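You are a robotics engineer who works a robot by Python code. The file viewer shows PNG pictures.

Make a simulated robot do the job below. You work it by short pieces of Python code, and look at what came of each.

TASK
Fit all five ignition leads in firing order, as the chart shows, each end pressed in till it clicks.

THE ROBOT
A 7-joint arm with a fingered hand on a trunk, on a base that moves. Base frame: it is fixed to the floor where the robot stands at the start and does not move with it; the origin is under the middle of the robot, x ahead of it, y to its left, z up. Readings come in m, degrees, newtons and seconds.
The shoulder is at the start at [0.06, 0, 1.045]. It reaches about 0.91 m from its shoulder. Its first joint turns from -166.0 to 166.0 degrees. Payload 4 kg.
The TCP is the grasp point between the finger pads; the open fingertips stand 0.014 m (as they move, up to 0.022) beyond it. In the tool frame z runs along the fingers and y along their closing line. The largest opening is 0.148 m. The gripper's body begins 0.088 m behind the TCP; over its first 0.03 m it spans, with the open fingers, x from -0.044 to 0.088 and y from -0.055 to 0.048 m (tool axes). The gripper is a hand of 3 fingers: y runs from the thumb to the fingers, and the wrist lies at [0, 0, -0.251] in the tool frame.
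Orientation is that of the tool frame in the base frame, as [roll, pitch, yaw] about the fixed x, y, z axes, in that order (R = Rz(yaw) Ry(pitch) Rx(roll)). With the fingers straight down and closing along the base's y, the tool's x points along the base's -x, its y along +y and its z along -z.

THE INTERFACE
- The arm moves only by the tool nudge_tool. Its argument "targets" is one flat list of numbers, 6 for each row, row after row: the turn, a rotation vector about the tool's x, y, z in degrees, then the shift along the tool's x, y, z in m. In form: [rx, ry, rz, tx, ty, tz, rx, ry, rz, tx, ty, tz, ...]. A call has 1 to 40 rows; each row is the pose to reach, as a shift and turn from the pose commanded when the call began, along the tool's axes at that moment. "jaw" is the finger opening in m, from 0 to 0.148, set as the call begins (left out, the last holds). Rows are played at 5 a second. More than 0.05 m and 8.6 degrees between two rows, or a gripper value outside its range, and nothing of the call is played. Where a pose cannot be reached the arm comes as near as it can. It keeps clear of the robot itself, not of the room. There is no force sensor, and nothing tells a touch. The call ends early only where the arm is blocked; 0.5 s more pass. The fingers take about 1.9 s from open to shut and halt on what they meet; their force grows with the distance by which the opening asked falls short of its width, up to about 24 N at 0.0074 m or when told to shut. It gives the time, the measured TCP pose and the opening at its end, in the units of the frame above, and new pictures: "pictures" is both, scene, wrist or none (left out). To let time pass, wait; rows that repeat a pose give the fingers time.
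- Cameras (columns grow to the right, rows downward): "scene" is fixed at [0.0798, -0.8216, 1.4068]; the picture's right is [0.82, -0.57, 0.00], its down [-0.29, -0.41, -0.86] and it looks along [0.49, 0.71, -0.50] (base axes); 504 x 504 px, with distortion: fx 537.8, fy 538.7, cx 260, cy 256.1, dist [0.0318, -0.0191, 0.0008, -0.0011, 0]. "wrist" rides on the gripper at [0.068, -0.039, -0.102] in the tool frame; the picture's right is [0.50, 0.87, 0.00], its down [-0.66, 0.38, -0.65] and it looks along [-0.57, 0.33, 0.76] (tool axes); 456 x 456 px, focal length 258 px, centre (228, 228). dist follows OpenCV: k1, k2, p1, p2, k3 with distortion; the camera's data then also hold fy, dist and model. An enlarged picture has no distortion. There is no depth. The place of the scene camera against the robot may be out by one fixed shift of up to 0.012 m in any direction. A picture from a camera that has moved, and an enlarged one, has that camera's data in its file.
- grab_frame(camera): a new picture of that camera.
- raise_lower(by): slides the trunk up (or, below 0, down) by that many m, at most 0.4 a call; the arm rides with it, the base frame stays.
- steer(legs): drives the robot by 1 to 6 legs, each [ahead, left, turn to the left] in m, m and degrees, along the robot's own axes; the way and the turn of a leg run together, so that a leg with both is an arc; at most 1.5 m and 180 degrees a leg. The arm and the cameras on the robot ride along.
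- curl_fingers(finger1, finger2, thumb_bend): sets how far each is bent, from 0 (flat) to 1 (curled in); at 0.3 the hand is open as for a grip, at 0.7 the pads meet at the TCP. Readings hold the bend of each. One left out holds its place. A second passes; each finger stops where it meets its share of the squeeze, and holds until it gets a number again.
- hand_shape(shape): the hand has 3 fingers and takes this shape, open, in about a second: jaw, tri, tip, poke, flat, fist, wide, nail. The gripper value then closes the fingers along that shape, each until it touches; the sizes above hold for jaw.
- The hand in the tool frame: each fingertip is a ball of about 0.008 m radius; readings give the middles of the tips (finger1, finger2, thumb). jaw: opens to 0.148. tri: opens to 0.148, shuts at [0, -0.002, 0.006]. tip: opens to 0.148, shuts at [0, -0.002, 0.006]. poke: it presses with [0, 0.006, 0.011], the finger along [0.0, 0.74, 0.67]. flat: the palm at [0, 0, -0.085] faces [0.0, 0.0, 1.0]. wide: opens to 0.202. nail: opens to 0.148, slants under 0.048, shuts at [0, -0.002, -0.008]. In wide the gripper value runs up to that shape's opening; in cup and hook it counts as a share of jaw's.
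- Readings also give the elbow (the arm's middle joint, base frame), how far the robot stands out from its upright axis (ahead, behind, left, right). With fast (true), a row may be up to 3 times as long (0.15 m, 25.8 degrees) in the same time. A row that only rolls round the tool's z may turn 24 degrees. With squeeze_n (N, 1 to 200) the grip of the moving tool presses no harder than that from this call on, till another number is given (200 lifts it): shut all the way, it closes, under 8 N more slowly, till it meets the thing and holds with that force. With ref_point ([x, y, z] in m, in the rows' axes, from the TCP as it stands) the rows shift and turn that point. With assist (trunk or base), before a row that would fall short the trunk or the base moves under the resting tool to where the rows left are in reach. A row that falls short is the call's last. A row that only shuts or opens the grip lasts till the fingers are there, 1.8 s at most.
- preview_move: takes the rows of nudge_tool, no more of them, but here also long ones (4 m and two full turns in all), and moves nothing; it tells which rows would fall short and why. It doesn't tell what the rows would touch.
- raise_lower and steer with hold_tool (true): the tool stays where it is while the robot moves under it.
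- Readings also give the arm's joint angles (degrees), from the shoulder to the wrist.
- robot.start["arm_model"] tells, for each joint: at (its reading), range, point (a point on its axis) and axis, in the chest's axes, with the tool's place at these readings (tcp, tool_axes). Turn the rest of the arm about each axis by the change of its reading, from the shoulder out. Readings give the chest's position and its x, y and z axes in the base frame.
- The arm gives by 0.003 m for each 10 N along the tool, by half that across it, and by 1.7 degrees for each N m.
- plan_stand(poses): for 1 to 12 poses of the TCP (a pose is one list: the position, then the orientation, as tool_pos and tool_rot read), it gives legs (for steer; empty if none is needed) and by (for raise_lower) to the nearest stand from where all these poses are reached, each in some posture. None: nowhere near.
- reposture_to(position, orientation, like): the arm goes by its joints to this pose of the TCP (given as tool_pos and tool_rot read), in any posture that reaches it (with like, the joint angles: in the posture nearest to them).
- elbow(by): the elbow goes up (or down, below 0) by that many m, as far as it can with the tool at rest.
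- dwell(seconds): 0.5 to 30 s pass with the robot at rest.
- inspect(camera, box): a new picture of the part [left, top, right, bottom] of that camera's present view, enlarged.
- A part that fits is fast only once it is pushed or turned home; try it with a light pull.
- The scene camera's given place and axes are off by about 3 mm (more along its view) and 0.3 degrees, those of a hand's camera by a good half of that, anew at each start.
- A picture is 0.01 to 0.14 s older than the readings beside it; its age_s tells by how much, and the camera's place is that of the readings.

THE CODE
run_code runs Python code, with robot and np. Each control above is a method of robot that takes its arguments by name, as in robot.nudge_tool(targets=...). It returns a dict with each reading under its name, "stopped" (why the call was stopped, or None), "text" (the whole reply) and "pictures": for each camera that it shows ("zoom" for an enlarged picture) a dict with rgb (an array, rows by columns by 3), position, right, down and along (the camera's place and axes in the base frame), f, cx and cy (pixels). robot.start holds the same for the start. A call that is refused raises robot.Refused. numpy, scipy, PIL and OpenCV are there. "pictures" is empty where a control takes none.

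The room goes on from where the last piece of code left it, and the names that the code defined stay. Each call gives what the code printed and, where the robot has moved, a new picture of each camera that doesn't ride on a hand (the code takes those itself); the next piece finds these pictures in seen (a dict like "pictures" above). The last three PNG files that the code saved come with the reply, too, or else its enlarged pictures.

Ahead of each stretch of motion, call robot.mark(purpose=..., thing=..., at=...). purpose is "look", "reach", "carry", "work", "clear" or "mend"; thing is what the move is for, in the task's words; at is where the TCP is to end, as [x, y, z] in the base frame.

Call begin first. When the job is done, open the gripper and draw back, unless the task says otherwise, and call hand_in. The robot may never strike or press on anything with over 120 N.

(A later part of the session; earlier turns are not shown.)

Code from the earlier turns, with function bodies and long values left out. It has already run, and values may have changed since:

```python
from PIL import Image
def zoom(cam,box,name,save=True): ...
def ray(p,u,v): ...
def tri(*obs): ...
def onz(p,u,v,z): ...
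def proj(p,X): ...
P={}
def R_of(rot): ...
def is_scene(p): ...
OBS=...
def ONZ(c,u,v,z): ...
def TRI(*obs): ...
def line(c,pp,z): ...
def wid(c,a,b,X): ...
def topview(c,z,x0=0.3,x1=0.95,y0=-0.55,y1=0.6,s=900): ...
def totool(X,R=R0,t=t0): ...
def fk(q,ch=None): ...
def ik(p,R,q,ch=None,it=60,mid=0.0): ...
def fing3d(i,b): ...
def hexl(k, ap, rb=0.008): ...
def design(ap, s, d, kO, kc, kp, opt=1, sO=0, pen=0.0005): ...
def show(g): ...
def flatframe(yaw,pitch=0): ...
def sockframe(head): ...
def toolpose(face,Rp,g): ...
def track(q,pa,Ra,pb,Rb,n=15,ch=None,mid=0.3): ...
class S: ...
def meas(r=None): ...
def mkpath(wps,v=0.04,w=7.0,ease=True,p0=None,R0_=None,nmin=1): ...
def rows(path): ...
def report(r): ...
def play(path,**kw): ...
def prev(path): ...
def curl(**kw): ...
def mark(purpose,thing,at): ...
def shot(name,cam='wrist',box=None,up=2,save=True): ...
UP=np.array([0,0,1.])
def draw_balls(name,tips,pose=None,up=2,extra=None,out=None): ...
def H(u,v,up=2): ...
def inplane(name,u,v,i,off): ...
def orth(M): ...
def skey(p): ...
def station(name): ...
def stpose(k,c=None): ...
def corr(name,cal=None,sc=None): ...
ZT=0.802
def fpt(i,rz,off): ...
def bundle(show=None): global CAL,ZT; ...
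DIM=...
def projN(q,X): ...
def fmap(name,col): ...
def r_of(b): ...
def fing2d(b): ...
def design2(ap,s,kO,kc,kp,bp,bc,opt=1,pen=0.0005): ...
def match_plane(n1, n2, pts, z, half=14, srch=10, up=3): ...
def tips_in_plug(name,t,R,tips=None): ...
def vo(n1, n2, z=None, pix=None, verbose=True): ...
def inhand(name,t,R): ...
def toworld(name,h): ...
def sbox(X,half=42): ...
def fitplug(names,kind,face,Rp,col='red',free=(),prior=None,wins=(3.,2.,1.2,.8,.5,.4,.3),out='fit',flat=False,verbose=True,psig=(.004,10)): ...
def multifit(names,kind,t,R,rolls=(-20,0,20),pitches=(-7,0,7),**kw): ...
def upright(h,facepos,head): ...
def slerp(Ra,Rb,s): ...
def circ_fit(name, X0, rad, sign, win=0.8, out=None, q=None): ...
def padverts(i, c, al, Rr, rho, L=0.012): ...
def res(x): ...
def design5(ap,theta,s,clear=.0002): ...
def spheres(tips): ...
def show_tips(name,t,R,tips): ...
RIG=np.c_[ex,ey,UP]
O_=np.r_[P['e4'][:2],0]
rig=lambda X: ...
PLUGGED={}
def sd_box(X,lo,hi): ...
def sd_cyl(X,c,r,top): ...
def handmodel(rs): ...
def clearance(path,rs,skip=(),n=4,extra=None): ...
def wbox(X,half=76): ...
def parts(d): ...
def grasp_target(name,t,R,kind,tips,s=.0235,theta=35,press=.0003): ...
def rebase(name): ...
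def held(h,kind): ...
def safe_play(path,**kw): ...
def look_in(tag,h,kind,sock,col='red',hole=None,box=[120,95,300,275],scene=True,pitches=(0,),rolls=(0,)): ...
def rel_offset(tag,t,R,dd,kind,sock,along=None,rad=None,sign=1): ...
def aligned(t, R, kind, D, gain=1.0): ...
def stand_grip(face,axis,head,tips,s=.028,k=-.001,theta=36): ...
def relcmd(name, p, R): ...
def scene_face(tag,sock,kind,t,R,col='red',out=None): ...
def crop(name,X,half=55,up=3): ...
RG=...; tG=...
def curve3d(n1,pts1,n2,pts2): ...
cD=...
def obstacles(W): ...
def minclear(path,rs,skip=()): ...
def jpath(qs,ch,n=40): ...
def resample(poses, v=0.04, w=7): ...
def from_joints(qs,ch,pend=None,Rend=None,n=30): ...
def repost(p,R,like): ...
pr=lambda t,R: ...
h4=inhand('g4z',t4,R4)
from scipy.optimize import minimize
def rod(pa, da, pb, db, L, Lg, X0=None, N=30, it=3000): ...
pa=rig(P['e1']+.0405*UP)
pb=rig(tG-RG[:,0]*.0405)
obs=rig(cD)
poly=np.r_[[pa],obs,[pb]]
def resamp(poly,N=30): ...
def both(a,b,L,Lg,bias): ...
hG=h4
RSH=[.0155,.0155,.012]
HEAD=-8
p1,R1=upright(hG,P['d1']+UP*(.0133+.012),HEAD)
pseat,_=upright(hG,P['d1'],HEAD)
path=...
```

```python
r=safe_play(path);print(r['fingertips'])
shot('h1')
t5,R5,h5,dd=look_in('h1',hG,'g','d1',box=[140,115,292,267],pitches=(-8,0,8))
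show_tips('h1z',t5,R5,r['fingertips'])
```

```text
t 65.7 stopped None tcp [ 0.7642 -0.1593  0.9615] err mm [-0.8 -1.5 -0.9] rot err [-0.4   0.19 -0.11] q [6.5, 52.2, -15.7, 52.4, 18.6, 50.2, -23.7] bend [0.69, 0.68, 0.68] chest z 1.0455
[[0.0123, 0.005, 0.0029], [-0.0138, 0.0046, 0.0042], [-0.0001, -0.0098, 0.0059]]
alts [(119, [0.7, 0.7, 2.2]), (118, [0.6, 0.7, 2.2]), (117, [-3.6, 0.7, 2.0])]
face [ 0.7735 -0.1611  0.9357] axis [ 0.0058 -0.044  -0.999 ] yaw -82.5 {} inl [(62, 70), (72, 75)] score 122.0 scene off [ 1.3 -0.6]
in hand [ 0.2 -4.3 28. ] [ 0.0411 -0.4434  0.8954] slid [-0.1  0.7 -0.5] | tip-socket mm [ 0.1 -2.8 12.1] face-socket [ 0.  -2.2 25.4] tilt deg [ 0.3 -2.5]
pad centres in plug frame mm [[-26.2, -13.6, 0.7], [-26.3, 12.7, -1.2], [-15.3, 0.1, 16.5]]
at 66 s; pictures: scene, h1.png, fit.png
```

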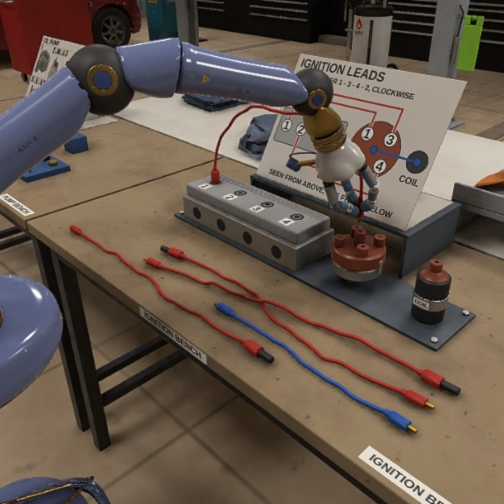

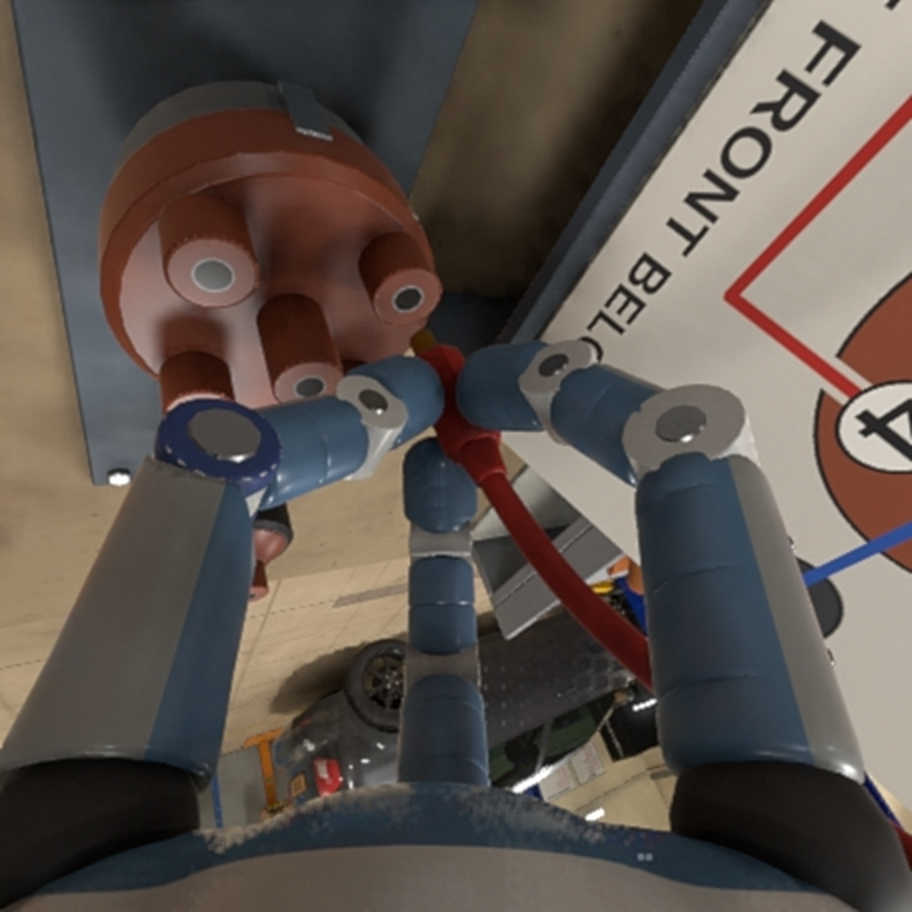

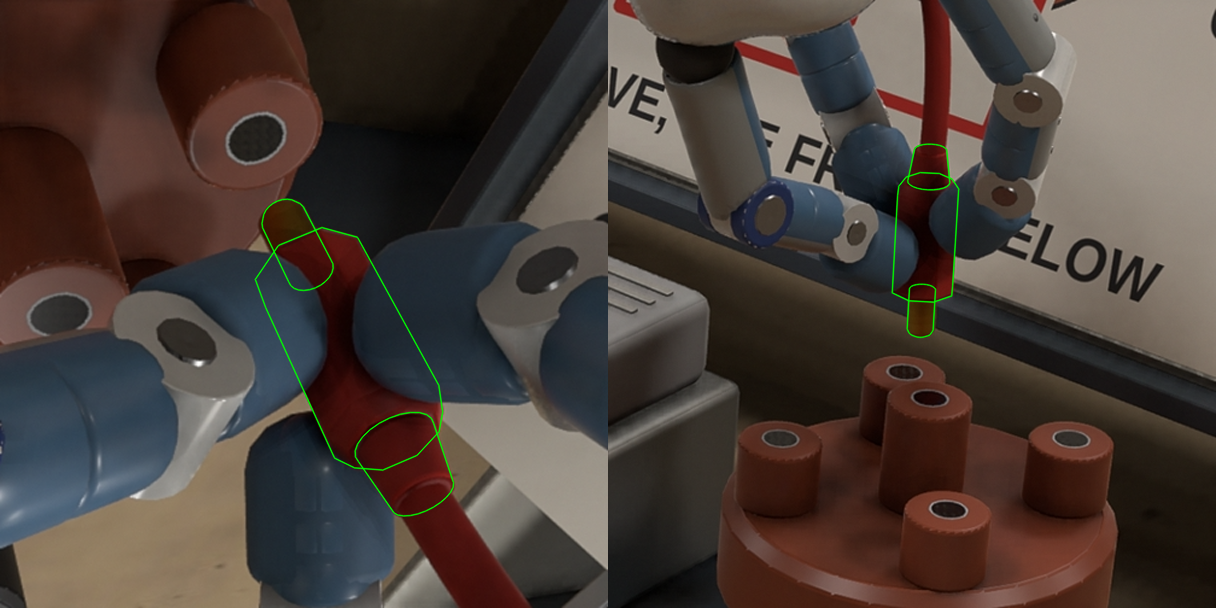

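```python
D=rel_offset('h1',t5,R5,dd,'g','d1')
for k in ('d1','d2','dc'):
    nm='h1z' if k=='d1' else 'h1';c=circ_fit(nm,P[k],.004,1);print(k,c);OBS[k].append((nm,*c[0]))
for k in ('d1','d2','d3','d4','dc'):
    c=circ_fit('h1s',P[k],.004,1);OBS[k].append(('h1s',*c[0]))
c=circ_fit('e2z',P['e1'],.015,1);OBS['e1'].append(('e2z',*c[0]))
c=circ_fit('e5z',P['e2'],.0069,1);OBS['e2'].append(('e5z',*c[0]))
bundle(show=['e1','e2','e3','e4','d1','d2','d3','d4','dc'])
t5,R5,dd=fitplug(['h1z','h1s'],'g',*toworld('h1z',h5),wins=(1.2,.8,.5,.3),out=None);h5=inhand('h1z',t5,R5)
D=rel_offset('h1',t5,R5,dd,'g','d1');print((t5+R5[:,0]*.0133-P['d1'])*1000)
```

```text
h1z socket [-1.8  0.5  0. ] 0.00428 90
h1s socket [0.4 0.1 0. ] 0.00403 91
relative mm [ 1.43 -2.97 12.44] resid [0.21]
d1 (array([191.7056, 103.7403]), array([ 0.7717, -0.1584,  0.9102]), np.float64(0.00427523046978421), 90)
d2 (array([106.267 , 137.1776]), array([ 0.7178, -0.1675,  0.9103]), np.float64(0.004000462027990051), 91)
dc (array([154.5377, 193.2339]), array([ 0.7492, -0.1896,  0.9223]), np.float64(0.003833030625974947), 87)
e1 [0.678  0.2296 0.8965] [0.4 0.3 0.5] [[0.2, -0.3], [-0.1, -0.0], [0.0, -0.1], [-0.3, -0.4], [0.5, -0.5], [0.2, 0.2]]
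e2 [0.6929 0.1424 0.8965] [0.4 0.5 0.5] [[-0.1, -0.2], [0.1, -0.1], [0.2, 0.0], [-0.0, 0.0]]
e3 [0.7078 0.0561 0.8965] [0.7 0.9 0.5] [[0.0, 0.0]]
e4 [ 0.7228 -0.0308  0.8965] [0.6 0.6 0.5] [[0.1, 0.0], [0.1, -0.0]]
d1 [ 0.7717 -0.1585  0.9107] [0.7 0.4 0.7] [[0.4, -0.6], [-0.2, 0.2], [-0.2, -0.3], [-0.2, 0.1]]
d2 [ 0.7185 -0.1677  0.9108] [0.6 0.5 0.7] [[0.1, 0.2], [0.2, -0.4], [0.5, 0.4], [-0.3, 0.0]]
d3 [ 0.7809 -0.2118  0.9107] [0.8 0.6 0.7] [[-0.3, 0.0], [-0.3, 0.4], [0.1, 0.0]]
d4 [ 0.7276 -0.221   0.9108] [0.7 0.5 0.7] [[0.3, 0.1], [0.2, 0.1], [-0.2, 0.1]]
dc [ 0.7497 -0.1898  0.9228] [0.7 0.5 0.7] [[-0.2, 0.0], [0.1, -0.1], [0.3, 0.4], [0.1, 0.1]]
cal [ 0.0013 -0.0048 -0.0094] [-0.0339 -0.1711  0.245 ] [ 0.0019 -0.0015 -0.0001] [0.0741 0.2197 0.1616] sd [0.0002 0.0004 0.0005] ZT 0.8002462924823757 0.0007050393432069301 cost 31.494489242710454
face [ 0.7734 -0.1613  0.9361] axis [ 0.0076 -0.05   -0.9987] yaw -81.4 {} inl [(62, 77), (67, 74)] score 124.4 scene off [-0.3 -0.2]
h1z socket [ 0.1 -0.   0. ] 0.00426 90
h1s socket [0.1 0.  0. ] 0.00402 91
relative mm [ 1.46 -3.2  12.32] resid [0.01]
[ 1.7362 -3.403  12.0867]
at 66 s; pictures: none, as the robot has not moved
```

```python
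pa,Ra=aligned(t5,R5,'g',D)
r=safe_play(mkpath([(pa-UP*(D[2]-.0028),Ra)],v=.005,w=2))
t6,R6,h6,dd=look_in('h2',h5,'g','d1',box=[140,115,292,267])
D=rel_offset('h2',t6,R6,dd,'g','d1')
```

```text
t 66.8 stopped None tcp [ 0.7642 -0.1575  0.9501] err mm [ 0.3 -0.9 -3. ] rot err [-0.17  0.2  -0.32] q [8.4, 53.0, -13.7, 52.1, 20.5, 50.9, -24.8] bend [0.69, 0.68, 0.68] chest z 1.0455
face [ 0.772  -0.1582  0.9244] axis [ 0.0056 -0.0007 -1.    ] yaw -7.2 {} inl [(60, 73), (66, 72)] score 115.6 scene off [-0.2 -0.9]
in hand [ 0.3 -4.3 27.1] [ 0.0308 -0.4368  0.899 ] slid [-0.4 -0.1  0.1] | tip-socket mm [0.3 0.3 0.4] face-socket [ 0.2  0.3 13.7] tilt deg [ 0.3 -0. ]
h2z socket [-0.2  1.1  0. ] 0.00423 63
h2s socket [0.2 0.1 0. ] 0.00404 71
relative mm [-0.47  0.1   1.69] resid [0.]
at 67 s; pictures: scene, fit.png
```

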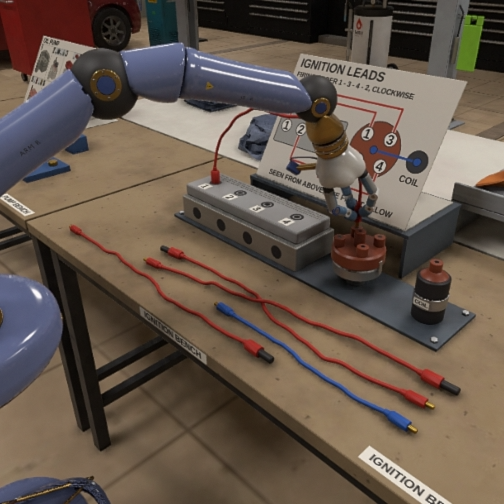

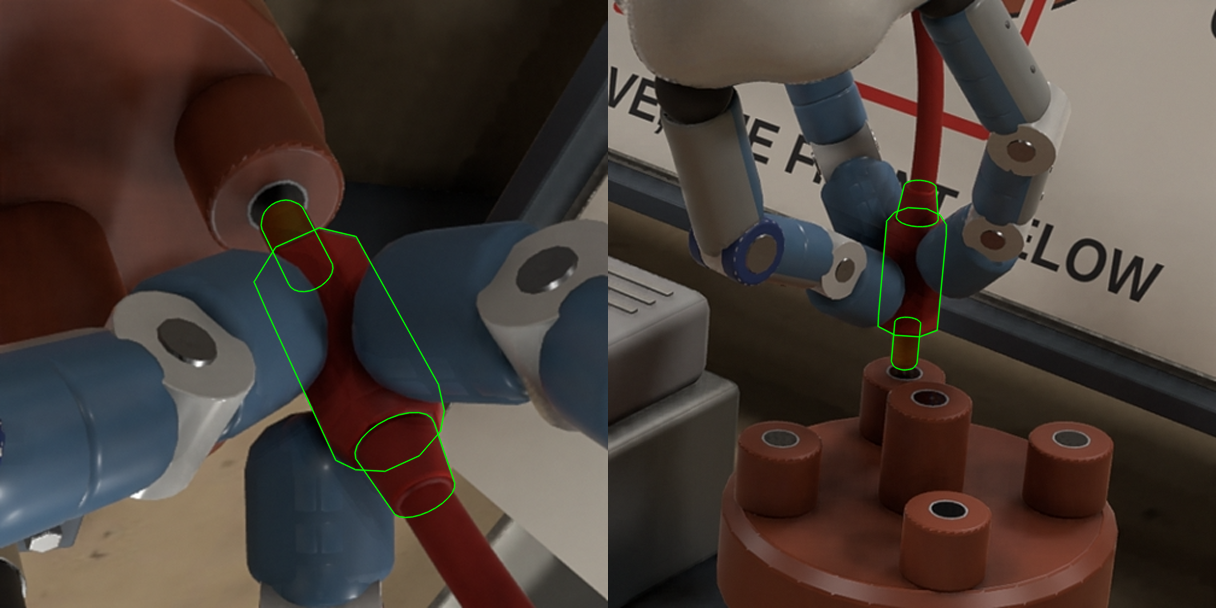

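```python
pa=S.p-np.r_[D[:2],0]*.7;z0=pa-UP*D[2]
mark('work','distributor end of lead 1 into tower 1',z0-UP*.0133)
r=safe_play([(z0-UP*d,S.R) for d in (0,.0025,.006,.0095,.013,.016,.019)]);print(r['fingertips'])
t7,R7,h7,dd=look_in('h3',h6,'g','d1',box=[140,115,292,267])
scene_face('h3f','d1','g',t7,R7)
```

```text
t 68.5 stopped None tcp [ 0.7634 -0.157   0.9371] err mm [-0.8 -0.3  4.7] rot err [-0.37 -0.3  -0.1 ] q [8.4, 53.5, -13.2, 53.9, 20.8, 48.2, -25.5] bend [0.69, 0.68, 0.68] chest z 1.0458
[[0.0129, 0.0053, 0.002], [-0.0131, 0.0066, 0.0029], [-0.0001, -0.0084, 0.0048]]
face [ 0.7721 -0.1584  0.9128] axis [ 0.0092 -0.0232 -0.9997] yaw -68.3 {} inl [(57, 65), (51, 60)] score 100.0 scene off [-0.3 -0.8]
in hand [-0.2 -3.  25.4] [ 0.0108 -0.4425  0.8967] slid [-2.1  0.4 -0.5] | tip-socket mm [  0.5  -0.1 -11.1] face-socket [0.3 0.2 2.2] tilt deg [ 0.5 -1.3]
h3f scene face height mm 3.39 score 50
at 69 s; pictures: scene, fit.png
```

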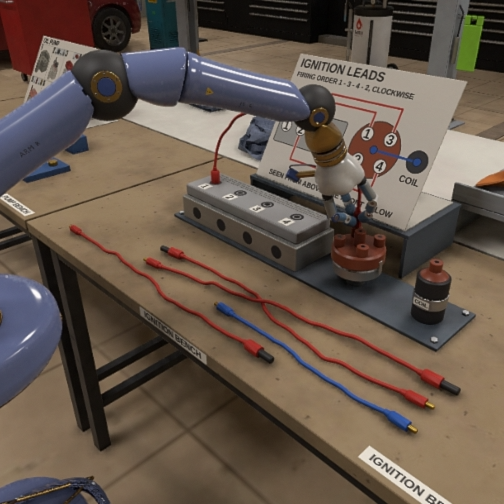

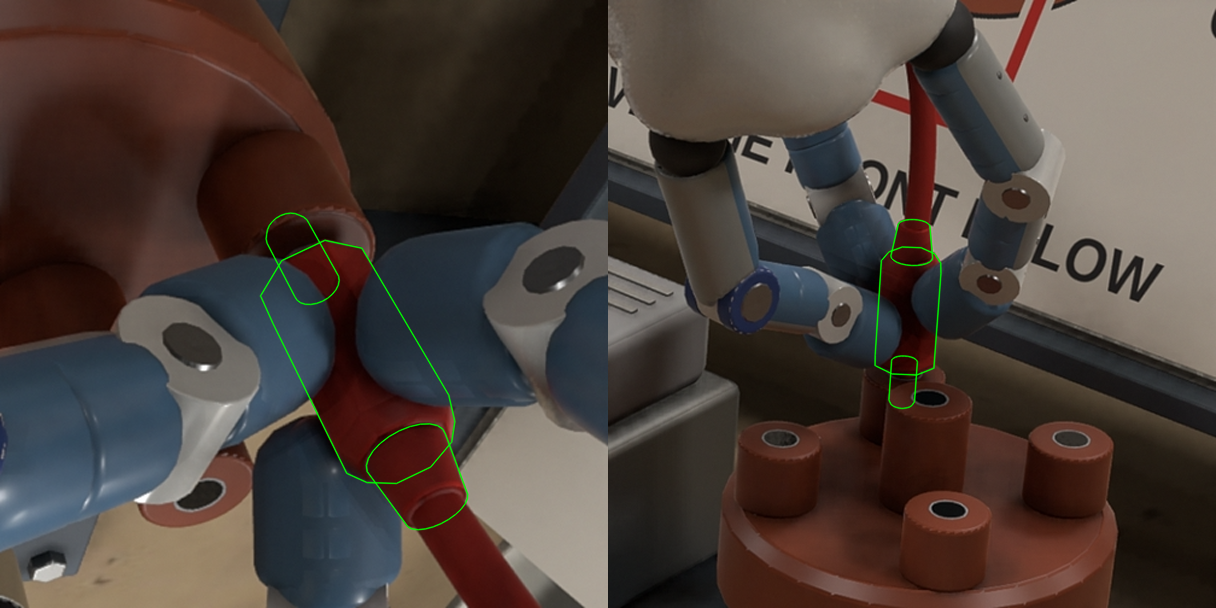

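```python
p0=S.p.copy()
r=safe_play([(p0-UP*d,S.R) for d in (.0025,.005)]);print(r['fingertips'])
t8,R8,h8,dd=look_in('h4',h7,'g','d1',box=[140,115,292,267])
scene_face('h4f','d1','g',t8,R8)
Image.fromarray(np.hstack([crop(n,P['d1']+.012*UP,up=4) for n in ('h3f','h4f')])).save('cmp.png')
```

```text
t 69.4 stopped None tcp [ 0.7633 -0.1565  0.9335] err mm [-0.9  0.2  6.1] rot err [-0.37 -0.3  -0.1 ] q [8.5, 53.5, -13.0, 54.7, 20.9, 47.4, -25.8] bend [0.69, 0.67, 0.69] chest z 1.0457
[[0.0129, 0.0059, 0.0025], [-0.014, 0.0076, 0.0028], [0.0002, -0.0079, 0.0051]]
face [ 0.7725 -0.1584  0.9099] axis [ 0.0098 -0.02   -0.9998] yaw -63.8 {} inl [(58, 59), (47, 54)] score 96.2 scene off [-0.6  0. ]
in hand [-0.3 -2.6 25.2] [ 0.014  -0.4422  0.8968] slid [-0.3  0.1 -0.3] | tip-socket mm [  0.9  -0.1 -14.1] face-socket [ 0.8  0.1 -0.8] tilt deg [ 0.6 -1.1]
h4f scene face height mm -0.17 score 44
at 69 s; pictures: scene, fit.png, cmp.png
```

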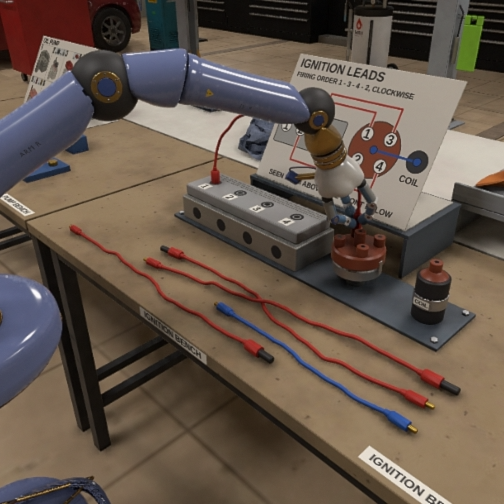

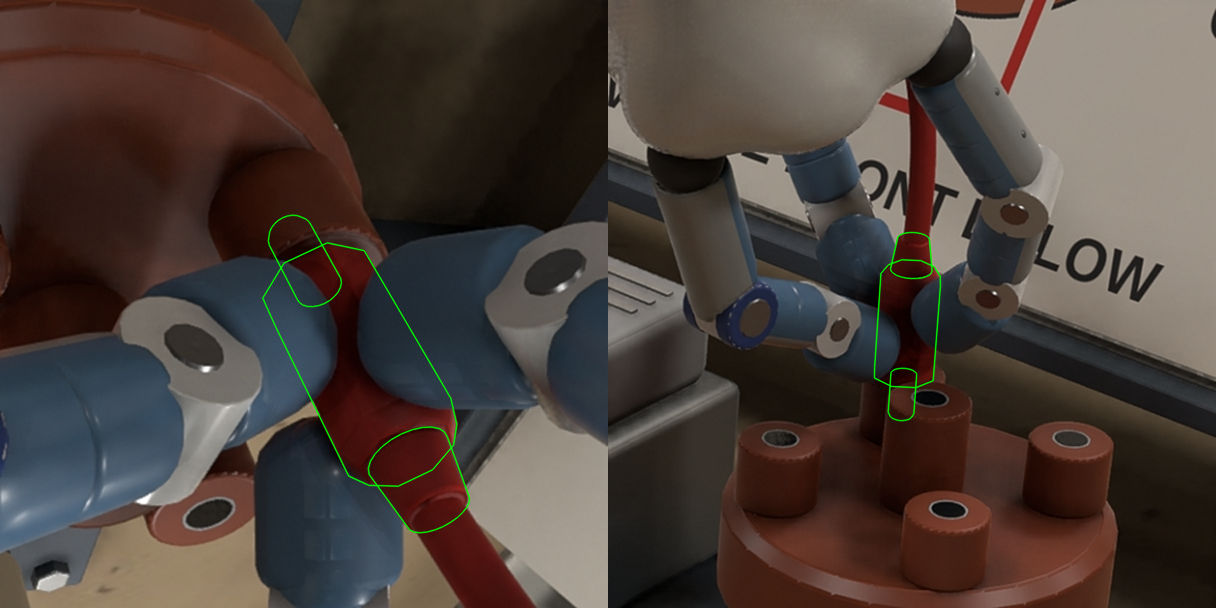

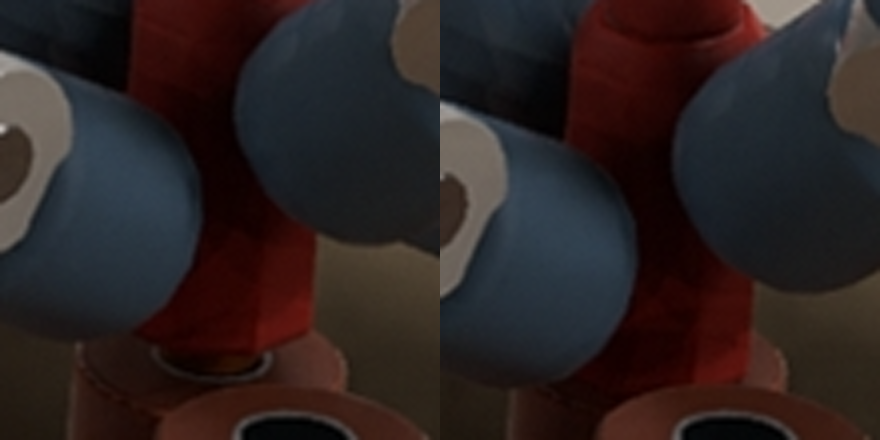

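```python
p0=S.p.copy()
r=safe_play([(p0+UP*d,S.R) for d in (.005,.0102)]);print(r['fingertips'])
scene_face('h5f','d1','g',t8,R8)
Image.fromarray(np.hstack([crop(n,P['d1']+.012*UP,up=4) for n in ('h4f','h5f')])).save('cmp.png')
tB,RB,_=fitplug(['s_BC'],'g',ONZ('s_BC',104,241,ZT+.008),flatframe(105),flat=True,psig=(.01,20),wins=(4,3,2,1.5,1,.8,.6),out=None)
shot('i0',cam='scene',box=[130,220,214,304],save=False)
tB,RB,_=fitplug(['i0'],'g',tB,RB,flat=True,psig=(.01,20),wins=(4,3,2,1.5,1,.8,.6),out='fit0')
```

```text
t 70.2 stopped None tcp [ 0.7636 -0.1583  0.9348] err mm [-0.6 -1.6 -2.8] rot err [-0.28  0.4  -0.12] q [8.5, 53.9, -13.2, 53.1, 20.6, 49.2, -25.2] bend [0.69, 0.68, 0.68] chest z 1.0445
[[0.0129, 0.0048, 0.0018], [-0.0131, 0.0049, 0.0025], [0.0008, -0.0101, 0.0044]]
h5f scene face height mm 0.21 score 45
face [0.4457 0.1244 0.8082] axis [-0.3162  0.9487  0.0063] yaw 108.4 {} inl [(77, 86)] score 72.6 scene off [0. 0.]
face [0.4454 0.1245 0.8082] axis [-0.323   0.9464  0.0067] yaw 108.8 {} inl [(76, 86)] score 73.1 scene off [0. 0.]
at 70 s; pictures: scene, cmp.png, fit0.png
```

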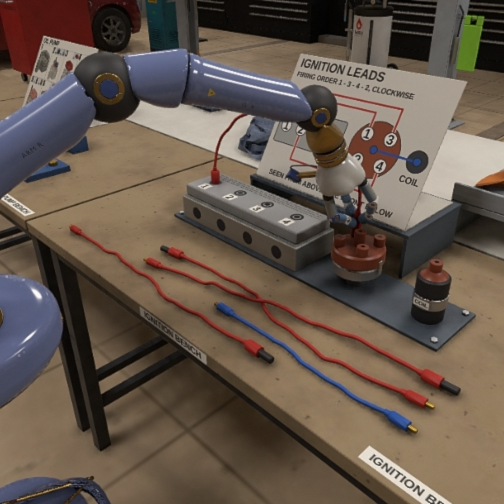

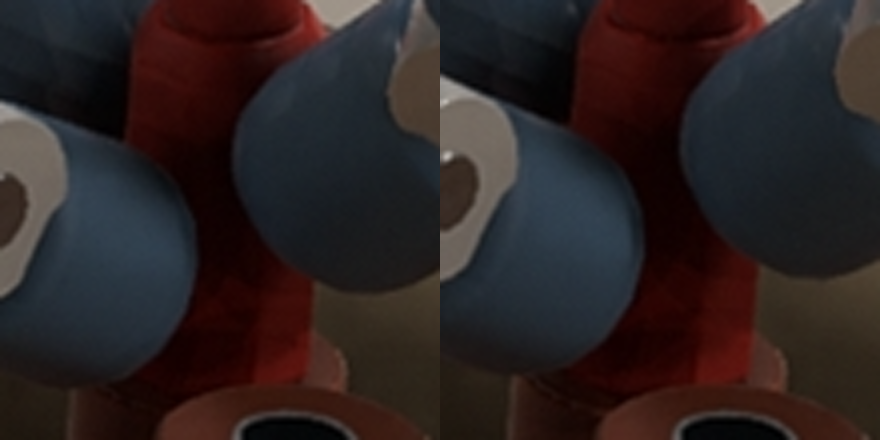

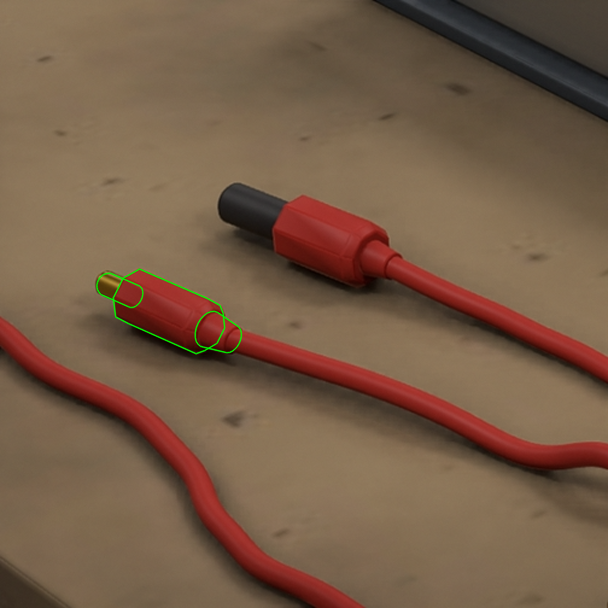

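```python
PLUGGED['d1']='g'
A_,B_=rig(P['e1']+.0405*UP),rig(P['d1']+.0405*UP)
unrig=lambda X:np.array(X)@RIG.T+O_
def arch(a,b,L=.565): 
    A=rig(P[a]+.0405*UP);B=rig(P[b]+.0405*UP);X0=np.linspace(A,B,31)+np.sin(np.linspace(0,np.pi,31))[:,None]*np.array([0,0,.15]);return unrig(rod(A,UP,B,UP,L,.145,X0)[0])
CABLES={'1':arch('e1','d1')[::2]}
def kdir_of(R): b=-R[:,2].copy();b[2]=0;return b/np.linalg.norm(b)
kd=kdir_of(S.R)
mark('clear','distributor end of lead 1',S.p+kd*.05+UP*.04)
r=curl(finger1=0.618,finger2=0.618,thumb_bend=0.683)
TIPS0=[[.0203,.0117,.006],[-.0203,.0117,.006],[0,-.012,.006]];RSO=[.025,.025,.0145]
r=safe_play(mkpath([(S.p+kd*.014+UP*.008,S.R),(S.p+kd*.05+UP*.04,S.R)],v=.025))
shot('i1');shot('i1s',cam='scene',box=[190,70,410,290])
pg,Rg=grasp_target(None,tB,RB,'g',TIPS0,s=.0265,theta=37,press=.002)
path=mkpath([(np.array([.56,-.05,.95]),slerp(S.R,Rg,.5)),(pg+np.array([.012,-.025,.04]),slerp(S.R,Rg,.95)),(pg+.017*UP,Rg)],v=.04,w=7.5)
clearance(path,RSO);prev(path+[(pg,Rg)])
```

```text
t 71.5 stopped None tcp [ 0.7653 -0.1576  0.9359] err mm [ 1.1 -0.9 -1.7] rot err [-0.17  0.2  -0.22] q [8.5, 53.7, -13.2, 53.2, 20.6, 49.1, -25.2] bend [0.61, 0.61, 0.68] chest z 1.0447
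tips [[0.0229, 0.0121, 0.0059], [-0.0207, 0.0131, 0.0059], [0.0, -0.0121, 0.0061]] opening 0.0174
t 72.8 stopped None tcp [ 0.7153 -0.154   0.975 ] err mm [ 1.   0.6 -2.6] rot err [-0.17  0.2  -0.22] q [7.8, 41.3, -13.0, 69.4, 19.9, 45.5, -27.7] bend [0.61, 0.61, 0.68] chest z 1.0447
clearance [('bench', np.float64(15.0), 'f1.0', 15), ('lead d1', np.float64(42.4), 'f2.0', 0), ('cable 1', np.float64(43.4), 'f1.2', 0), ('plug d1', np.float64(48.1), 'f2.0', 0)]
17 rows: every row is in reach
fingertips at the last pose, as now bent (base frame): [[0.475, 0.105, 0.808], [0.435, 0.092, 0.808], [0.45, 0.112, 0.827]]
at 73 s; pictures: scene, i1.png, i1s.png
```

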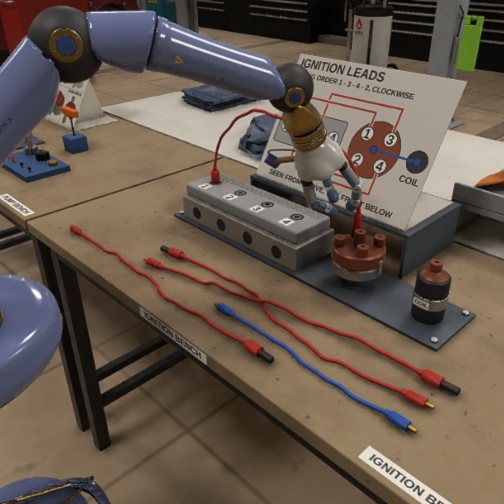

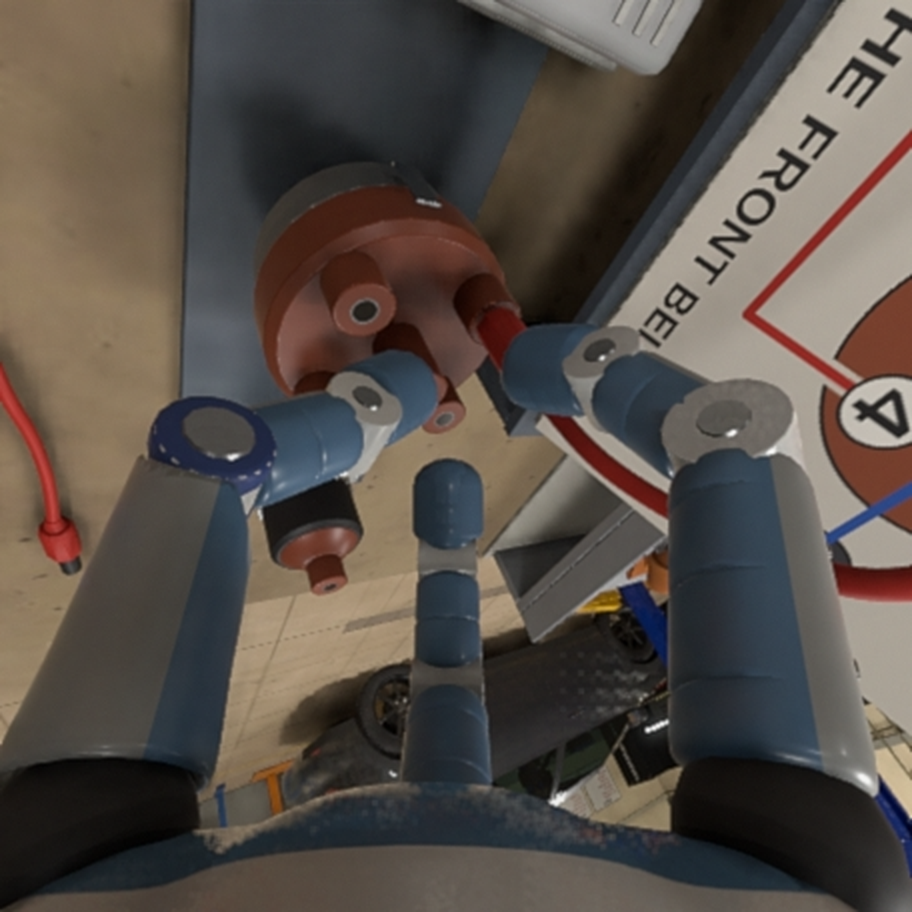

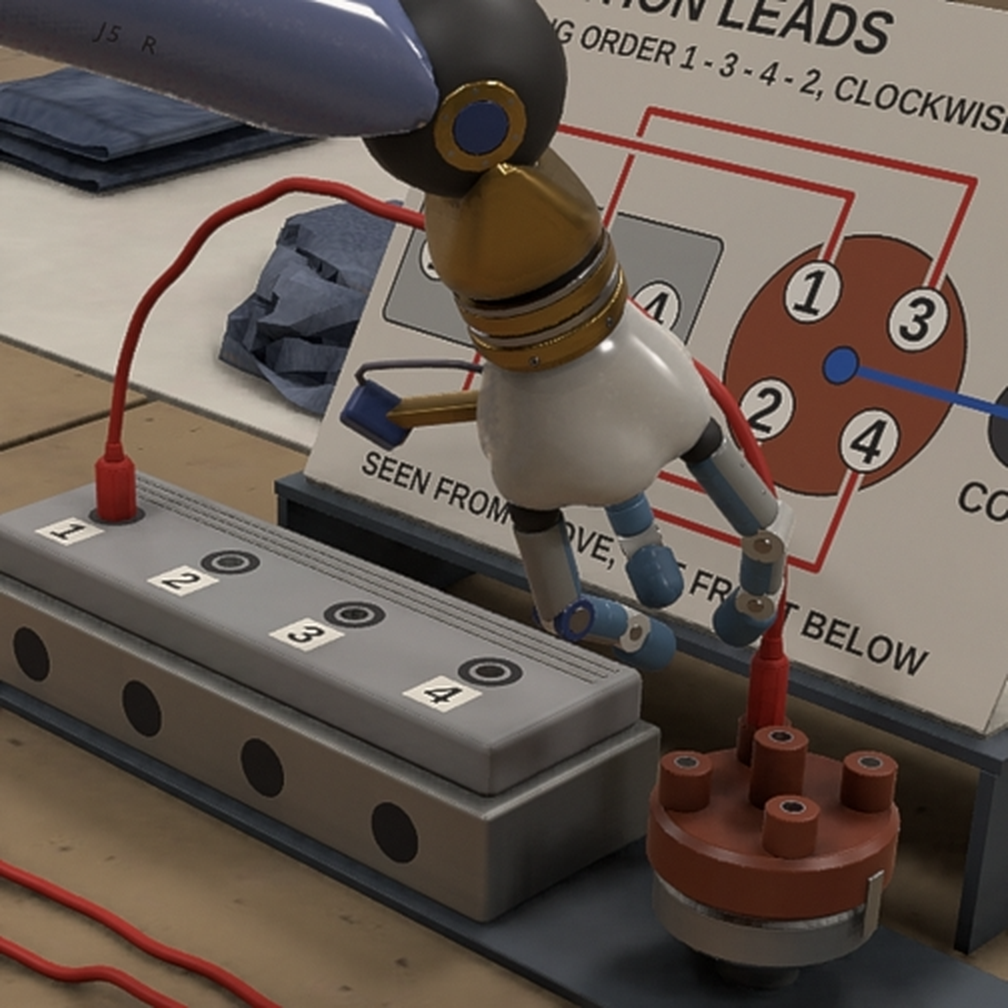

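```python
shot('i1c',box=[125,250,201,326],save=False);shot('i1sc',cam='scene',box=[395,230,479,314],save=False)
c1=circ_fit('i1sc',P['coil'],.004,1);X=TRI(('i1sc',*c1[0]),('i1',*H(330,587)))[0];print(X);c2=circ_fit('i1c',X,.004,1,out='cf')
OBS['coil']=[('i1sc',*c1[0]),('i1c',*c2[0])]
for k in ('d2','d3'): OBS[k].append(('i1',*circ_fit('i1',P[k],.004,1)[0]))
bundle(show=['coil','d3','dc','e3'])
mark('reach','distributor end of lead 3',pg)
r=safe_play(path)
def look_flat(tag,t,R,kind,col='red',extra=(),half=66):
    shot(tag+'z',box=wbox(t-.006*R[:,0],half),save=False)
    ap=DIM[kind]['ap'];pr=lambda t,R:[((t+R@[-.012,0,0])[2]-ZT-ap-.0001)/.0004,R[2,0]/np.radians(1.5)]
    t1,R1,_=multifit([tag+'z',*extra],kind,t,R,rolls=(-15,0,15),pitches=(0,),prior=pr,psig=(.006,10),col=col)
    print('roll %.1f'%np.degrees(np.arcsin(R1[2,1])));show_tips(tag+'z',t1,flatframe(np.degrees(np.arctan2(R1[1,0],R1[0,0]))),S.last['fingertips']);return t1,R1
t1,R1=look_flat('j1',tB,RB,'g',extra=['i0']);shot('j1')
```

```text
[ 0.7769 -0.347   0.9222]
coil [ 0.7769 -0.3469  0.9226] [0.6 0.7 0.7] [[0.1, -0.1], [-0.1, -0.1]]
d3 [ 0.7807 -0.2116  0.9107] [0.7 0.5 0.7] [[-0.4, 0.1], [-0.3, 0.3], [-0.0, 0.1], [0.5, 0.3]]
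dc [ 0.7496 -0.1897  0.9228] [0.6 0.5 0.7] [[-0.2, 0.0], [0.1, -0.1], [0.2, 0.4], [0.1, 0.1]]
e3 [0.7076 0.0562 0.8966] [0.7 0.9 0.5] [[0.0, -0.0]]
cal [ 0.0014 -0.0044 -0.0095] [-0.0361 -0.1681  0.2534] [ 0.0019 -0.0014 -0.    ] [0.0766 0.2279 0.171 ] sd [0.0002 0.0004 0.0005] ZT 0.8003296136664999 0.0006887722208587185 cost 32.460950719824154
t 76.4 stopped None tcp [0.4547 0.1029 0.8372] err mm [ 1.3  1.6 -2.5] rot err [-0.25  0.12 -0.15] q [3.0, 47.5, -10.0, 102.2, 52.6, 76.0, 24.3] bend [0.61, 0.61, 0.68] chest z 1.0446
alts [(177, [-0.6, -2.1, 1.9]), (177, [-0.5, -2.1, 1.9]), (137, [-14.7, -2.3, 2.2])]
face [0.4442 0.1231 0.8088] axis [-0.3547  0.934   0.044 ] yaw 110.8 {} inl [(98, 121), (85, 87)] score 178.3 scene off [ 0.3 -0.8]
roll -0.5
pad centres in plug frame mm [[-25.5, -25.1, 13.4], [-24.6, 19.6, 14.4], [-8.6, -3.2, 35.9]]
at 76 s; pictures: scene, cf.png, fit.png, j1.png
```

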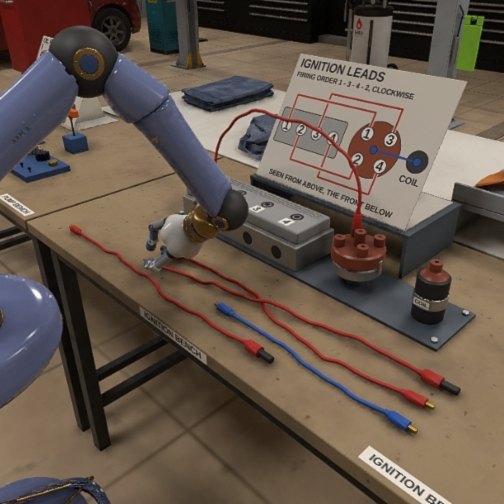

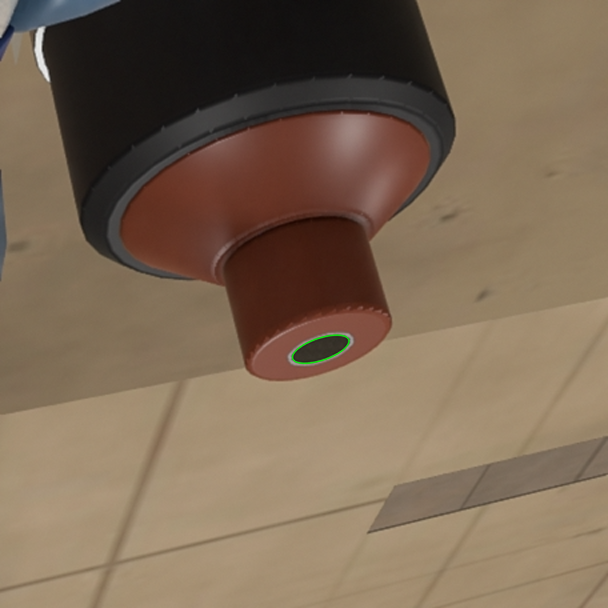

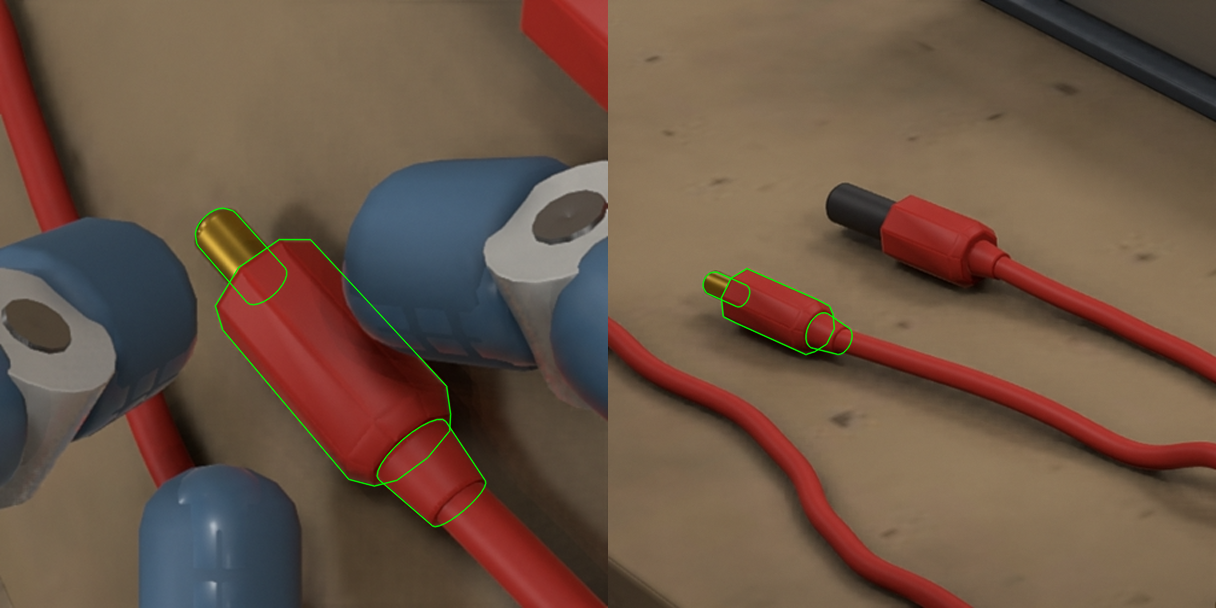

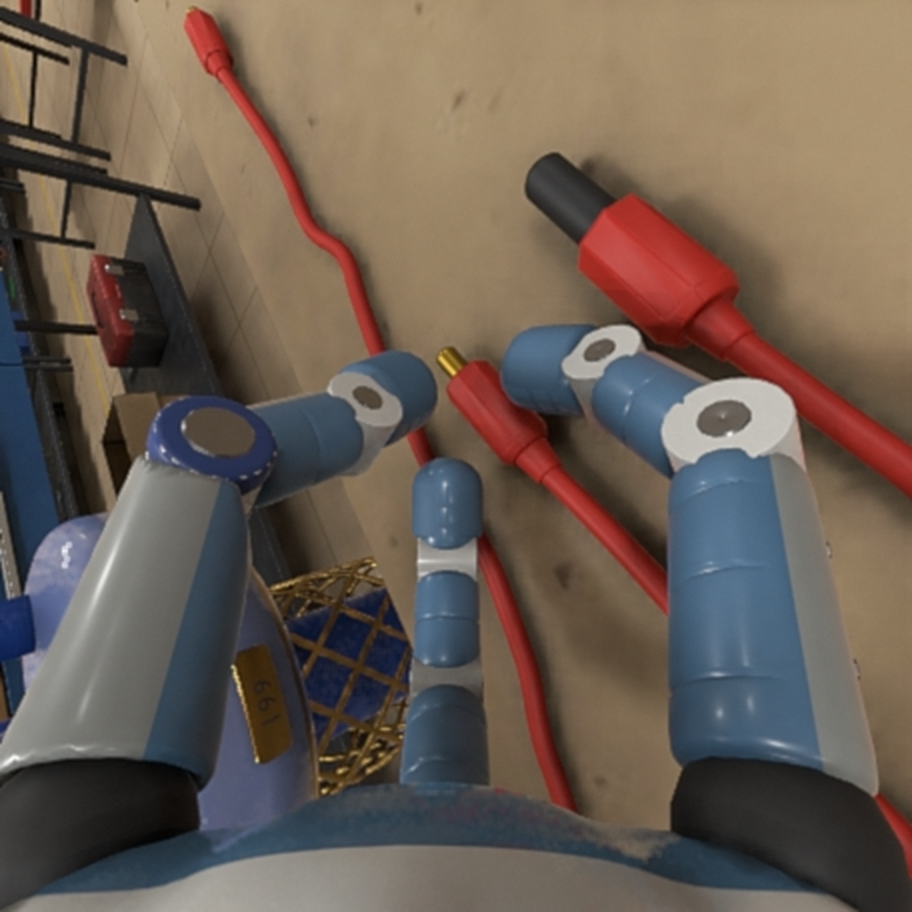

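```python
def pick(tag,t,R,kind,name,sock,col='red',theta=37,s=None,lat=0.,lift=np.array([0,0,.04]),press=.0024,close=True):
    s=s or (.0265 if kind=='g' else .0265)
    pg,Rg=grasp_target(None,t,R,kind,S.last['fingertips'],s=s,theta=theta,press=press);pg=pg+lat*flatframe(np.degrees(np.arctan2(R[1,0],R[0,0])))[:,1]
    pc,Rc=relcmd(tag+'z',pg,Rg)
    r=safe_play(mkpath([(pc+.007*UP,Rc),(pc,Rc)],v=.008,w=4))
    shot(tag+'bz',box=[140,130,292,282],save=False)
    ap=DIM[kind]['ap'];t3,R3,_=fitplug([tag+'bz'],kind,t,R,col=col,out='fit0');T=show_tips(tag+'bz',t3,R3,r['fingertips']);h3=inhand(tag+'bz',t3,R3)
    ok=abs(T[0,1]+T[1,1])<6 and -3<T[:2,2].mean()<1.6 and -29<T[:2,0].mean()<-23
    if not(ok and close): print('not closed');return h3,False
    return grip_lift(tag,h3,kind,name,sock,col,lift),True
def grip_lift(tag,h3,kind,name,sock,col='red',lift=np.array([0,0,.04])):
    r=curl(finger1=0.8,finger2=0.8)
    mark('carry',name,P[sock]+.02*UP)
    r=safe_play(mkpath([(S.p+lift,S.R)],v=0.018));print(r['fingertips'])
    shot(tag+'cz',box=[140,130,292,282],save=False);shot(tag+'cs',cam='scene',box=sbox(S.p),save=False)
    t4,R4,_=multifit([tag+'cz',tag+'cs'],kind,*toworld(tag+'cz',h3),rolls=(0,),pitches=(-8,0,8),col=col);show_tips(tag+'cz',t4,R4,r['fingertips']);h4=inhand(tag+'cz',t4,R4)
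    print('in hand',h4[0],h4[1][:,0],'theta %.1f'%np.degrees(np.arccos(h4[1][2,0])));rebase(tag+'cz');return h4
hG,ok=pick('j1',t1,R1,'g','distributor end of lead 3 to tower 3','d3',lat=.001,lift=np.array([.003,-.003,.045]))
```

```text
t 77.5 stopped None tcp [0.4514 0.0985 0.8242] err mm [ 1.1  0.  -1.1] rot err [-0.48  0.2  -0.44] q [2.2, 49.7, -11.3, 101.1, 52.4, 76.7, 22.2] bend [0.61, 0.61, 0.68] chest z 1.0443
face [0.4431 0.1227 0.8084] axis [-0.3464  0.9369  0.0466] yaw 110.3 {} inl [(105, 123)] score 95.0 scene off [0. 0.]
pad centres in plug frame mm [[-27.2, -22.0, 3.2], [-27.0, 22.1, 3.1], [-10.1, 0.9, 24.6]]
not closed
at 77 s; pictures: scene, fit0.png
```

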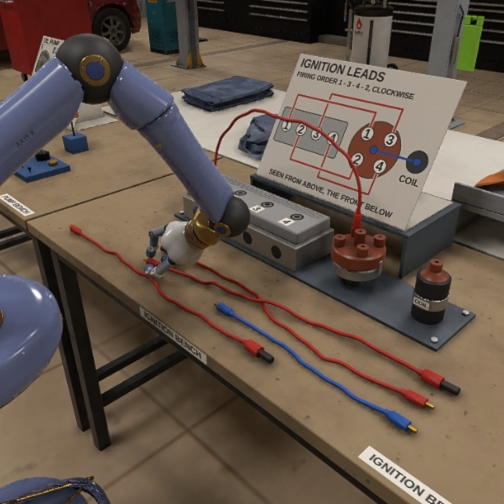

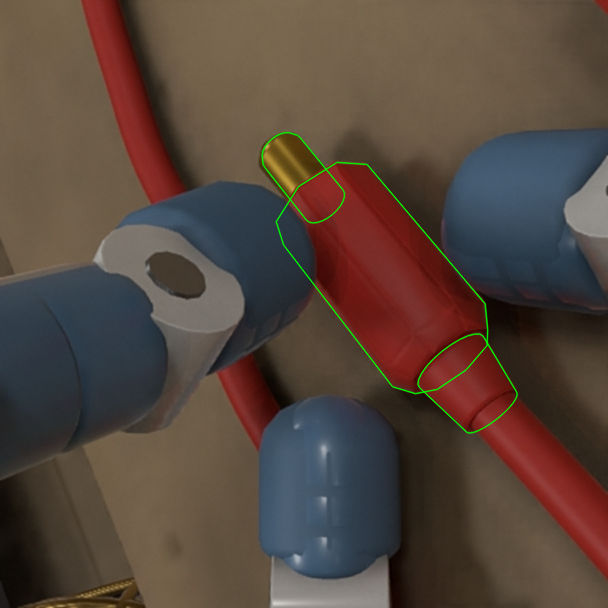

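```python
shot('j2');shot('j2s',cam='scene',box=[125,220,209,304])
```

```text
at 77 s; pictures: j2.png, j2s.png
```

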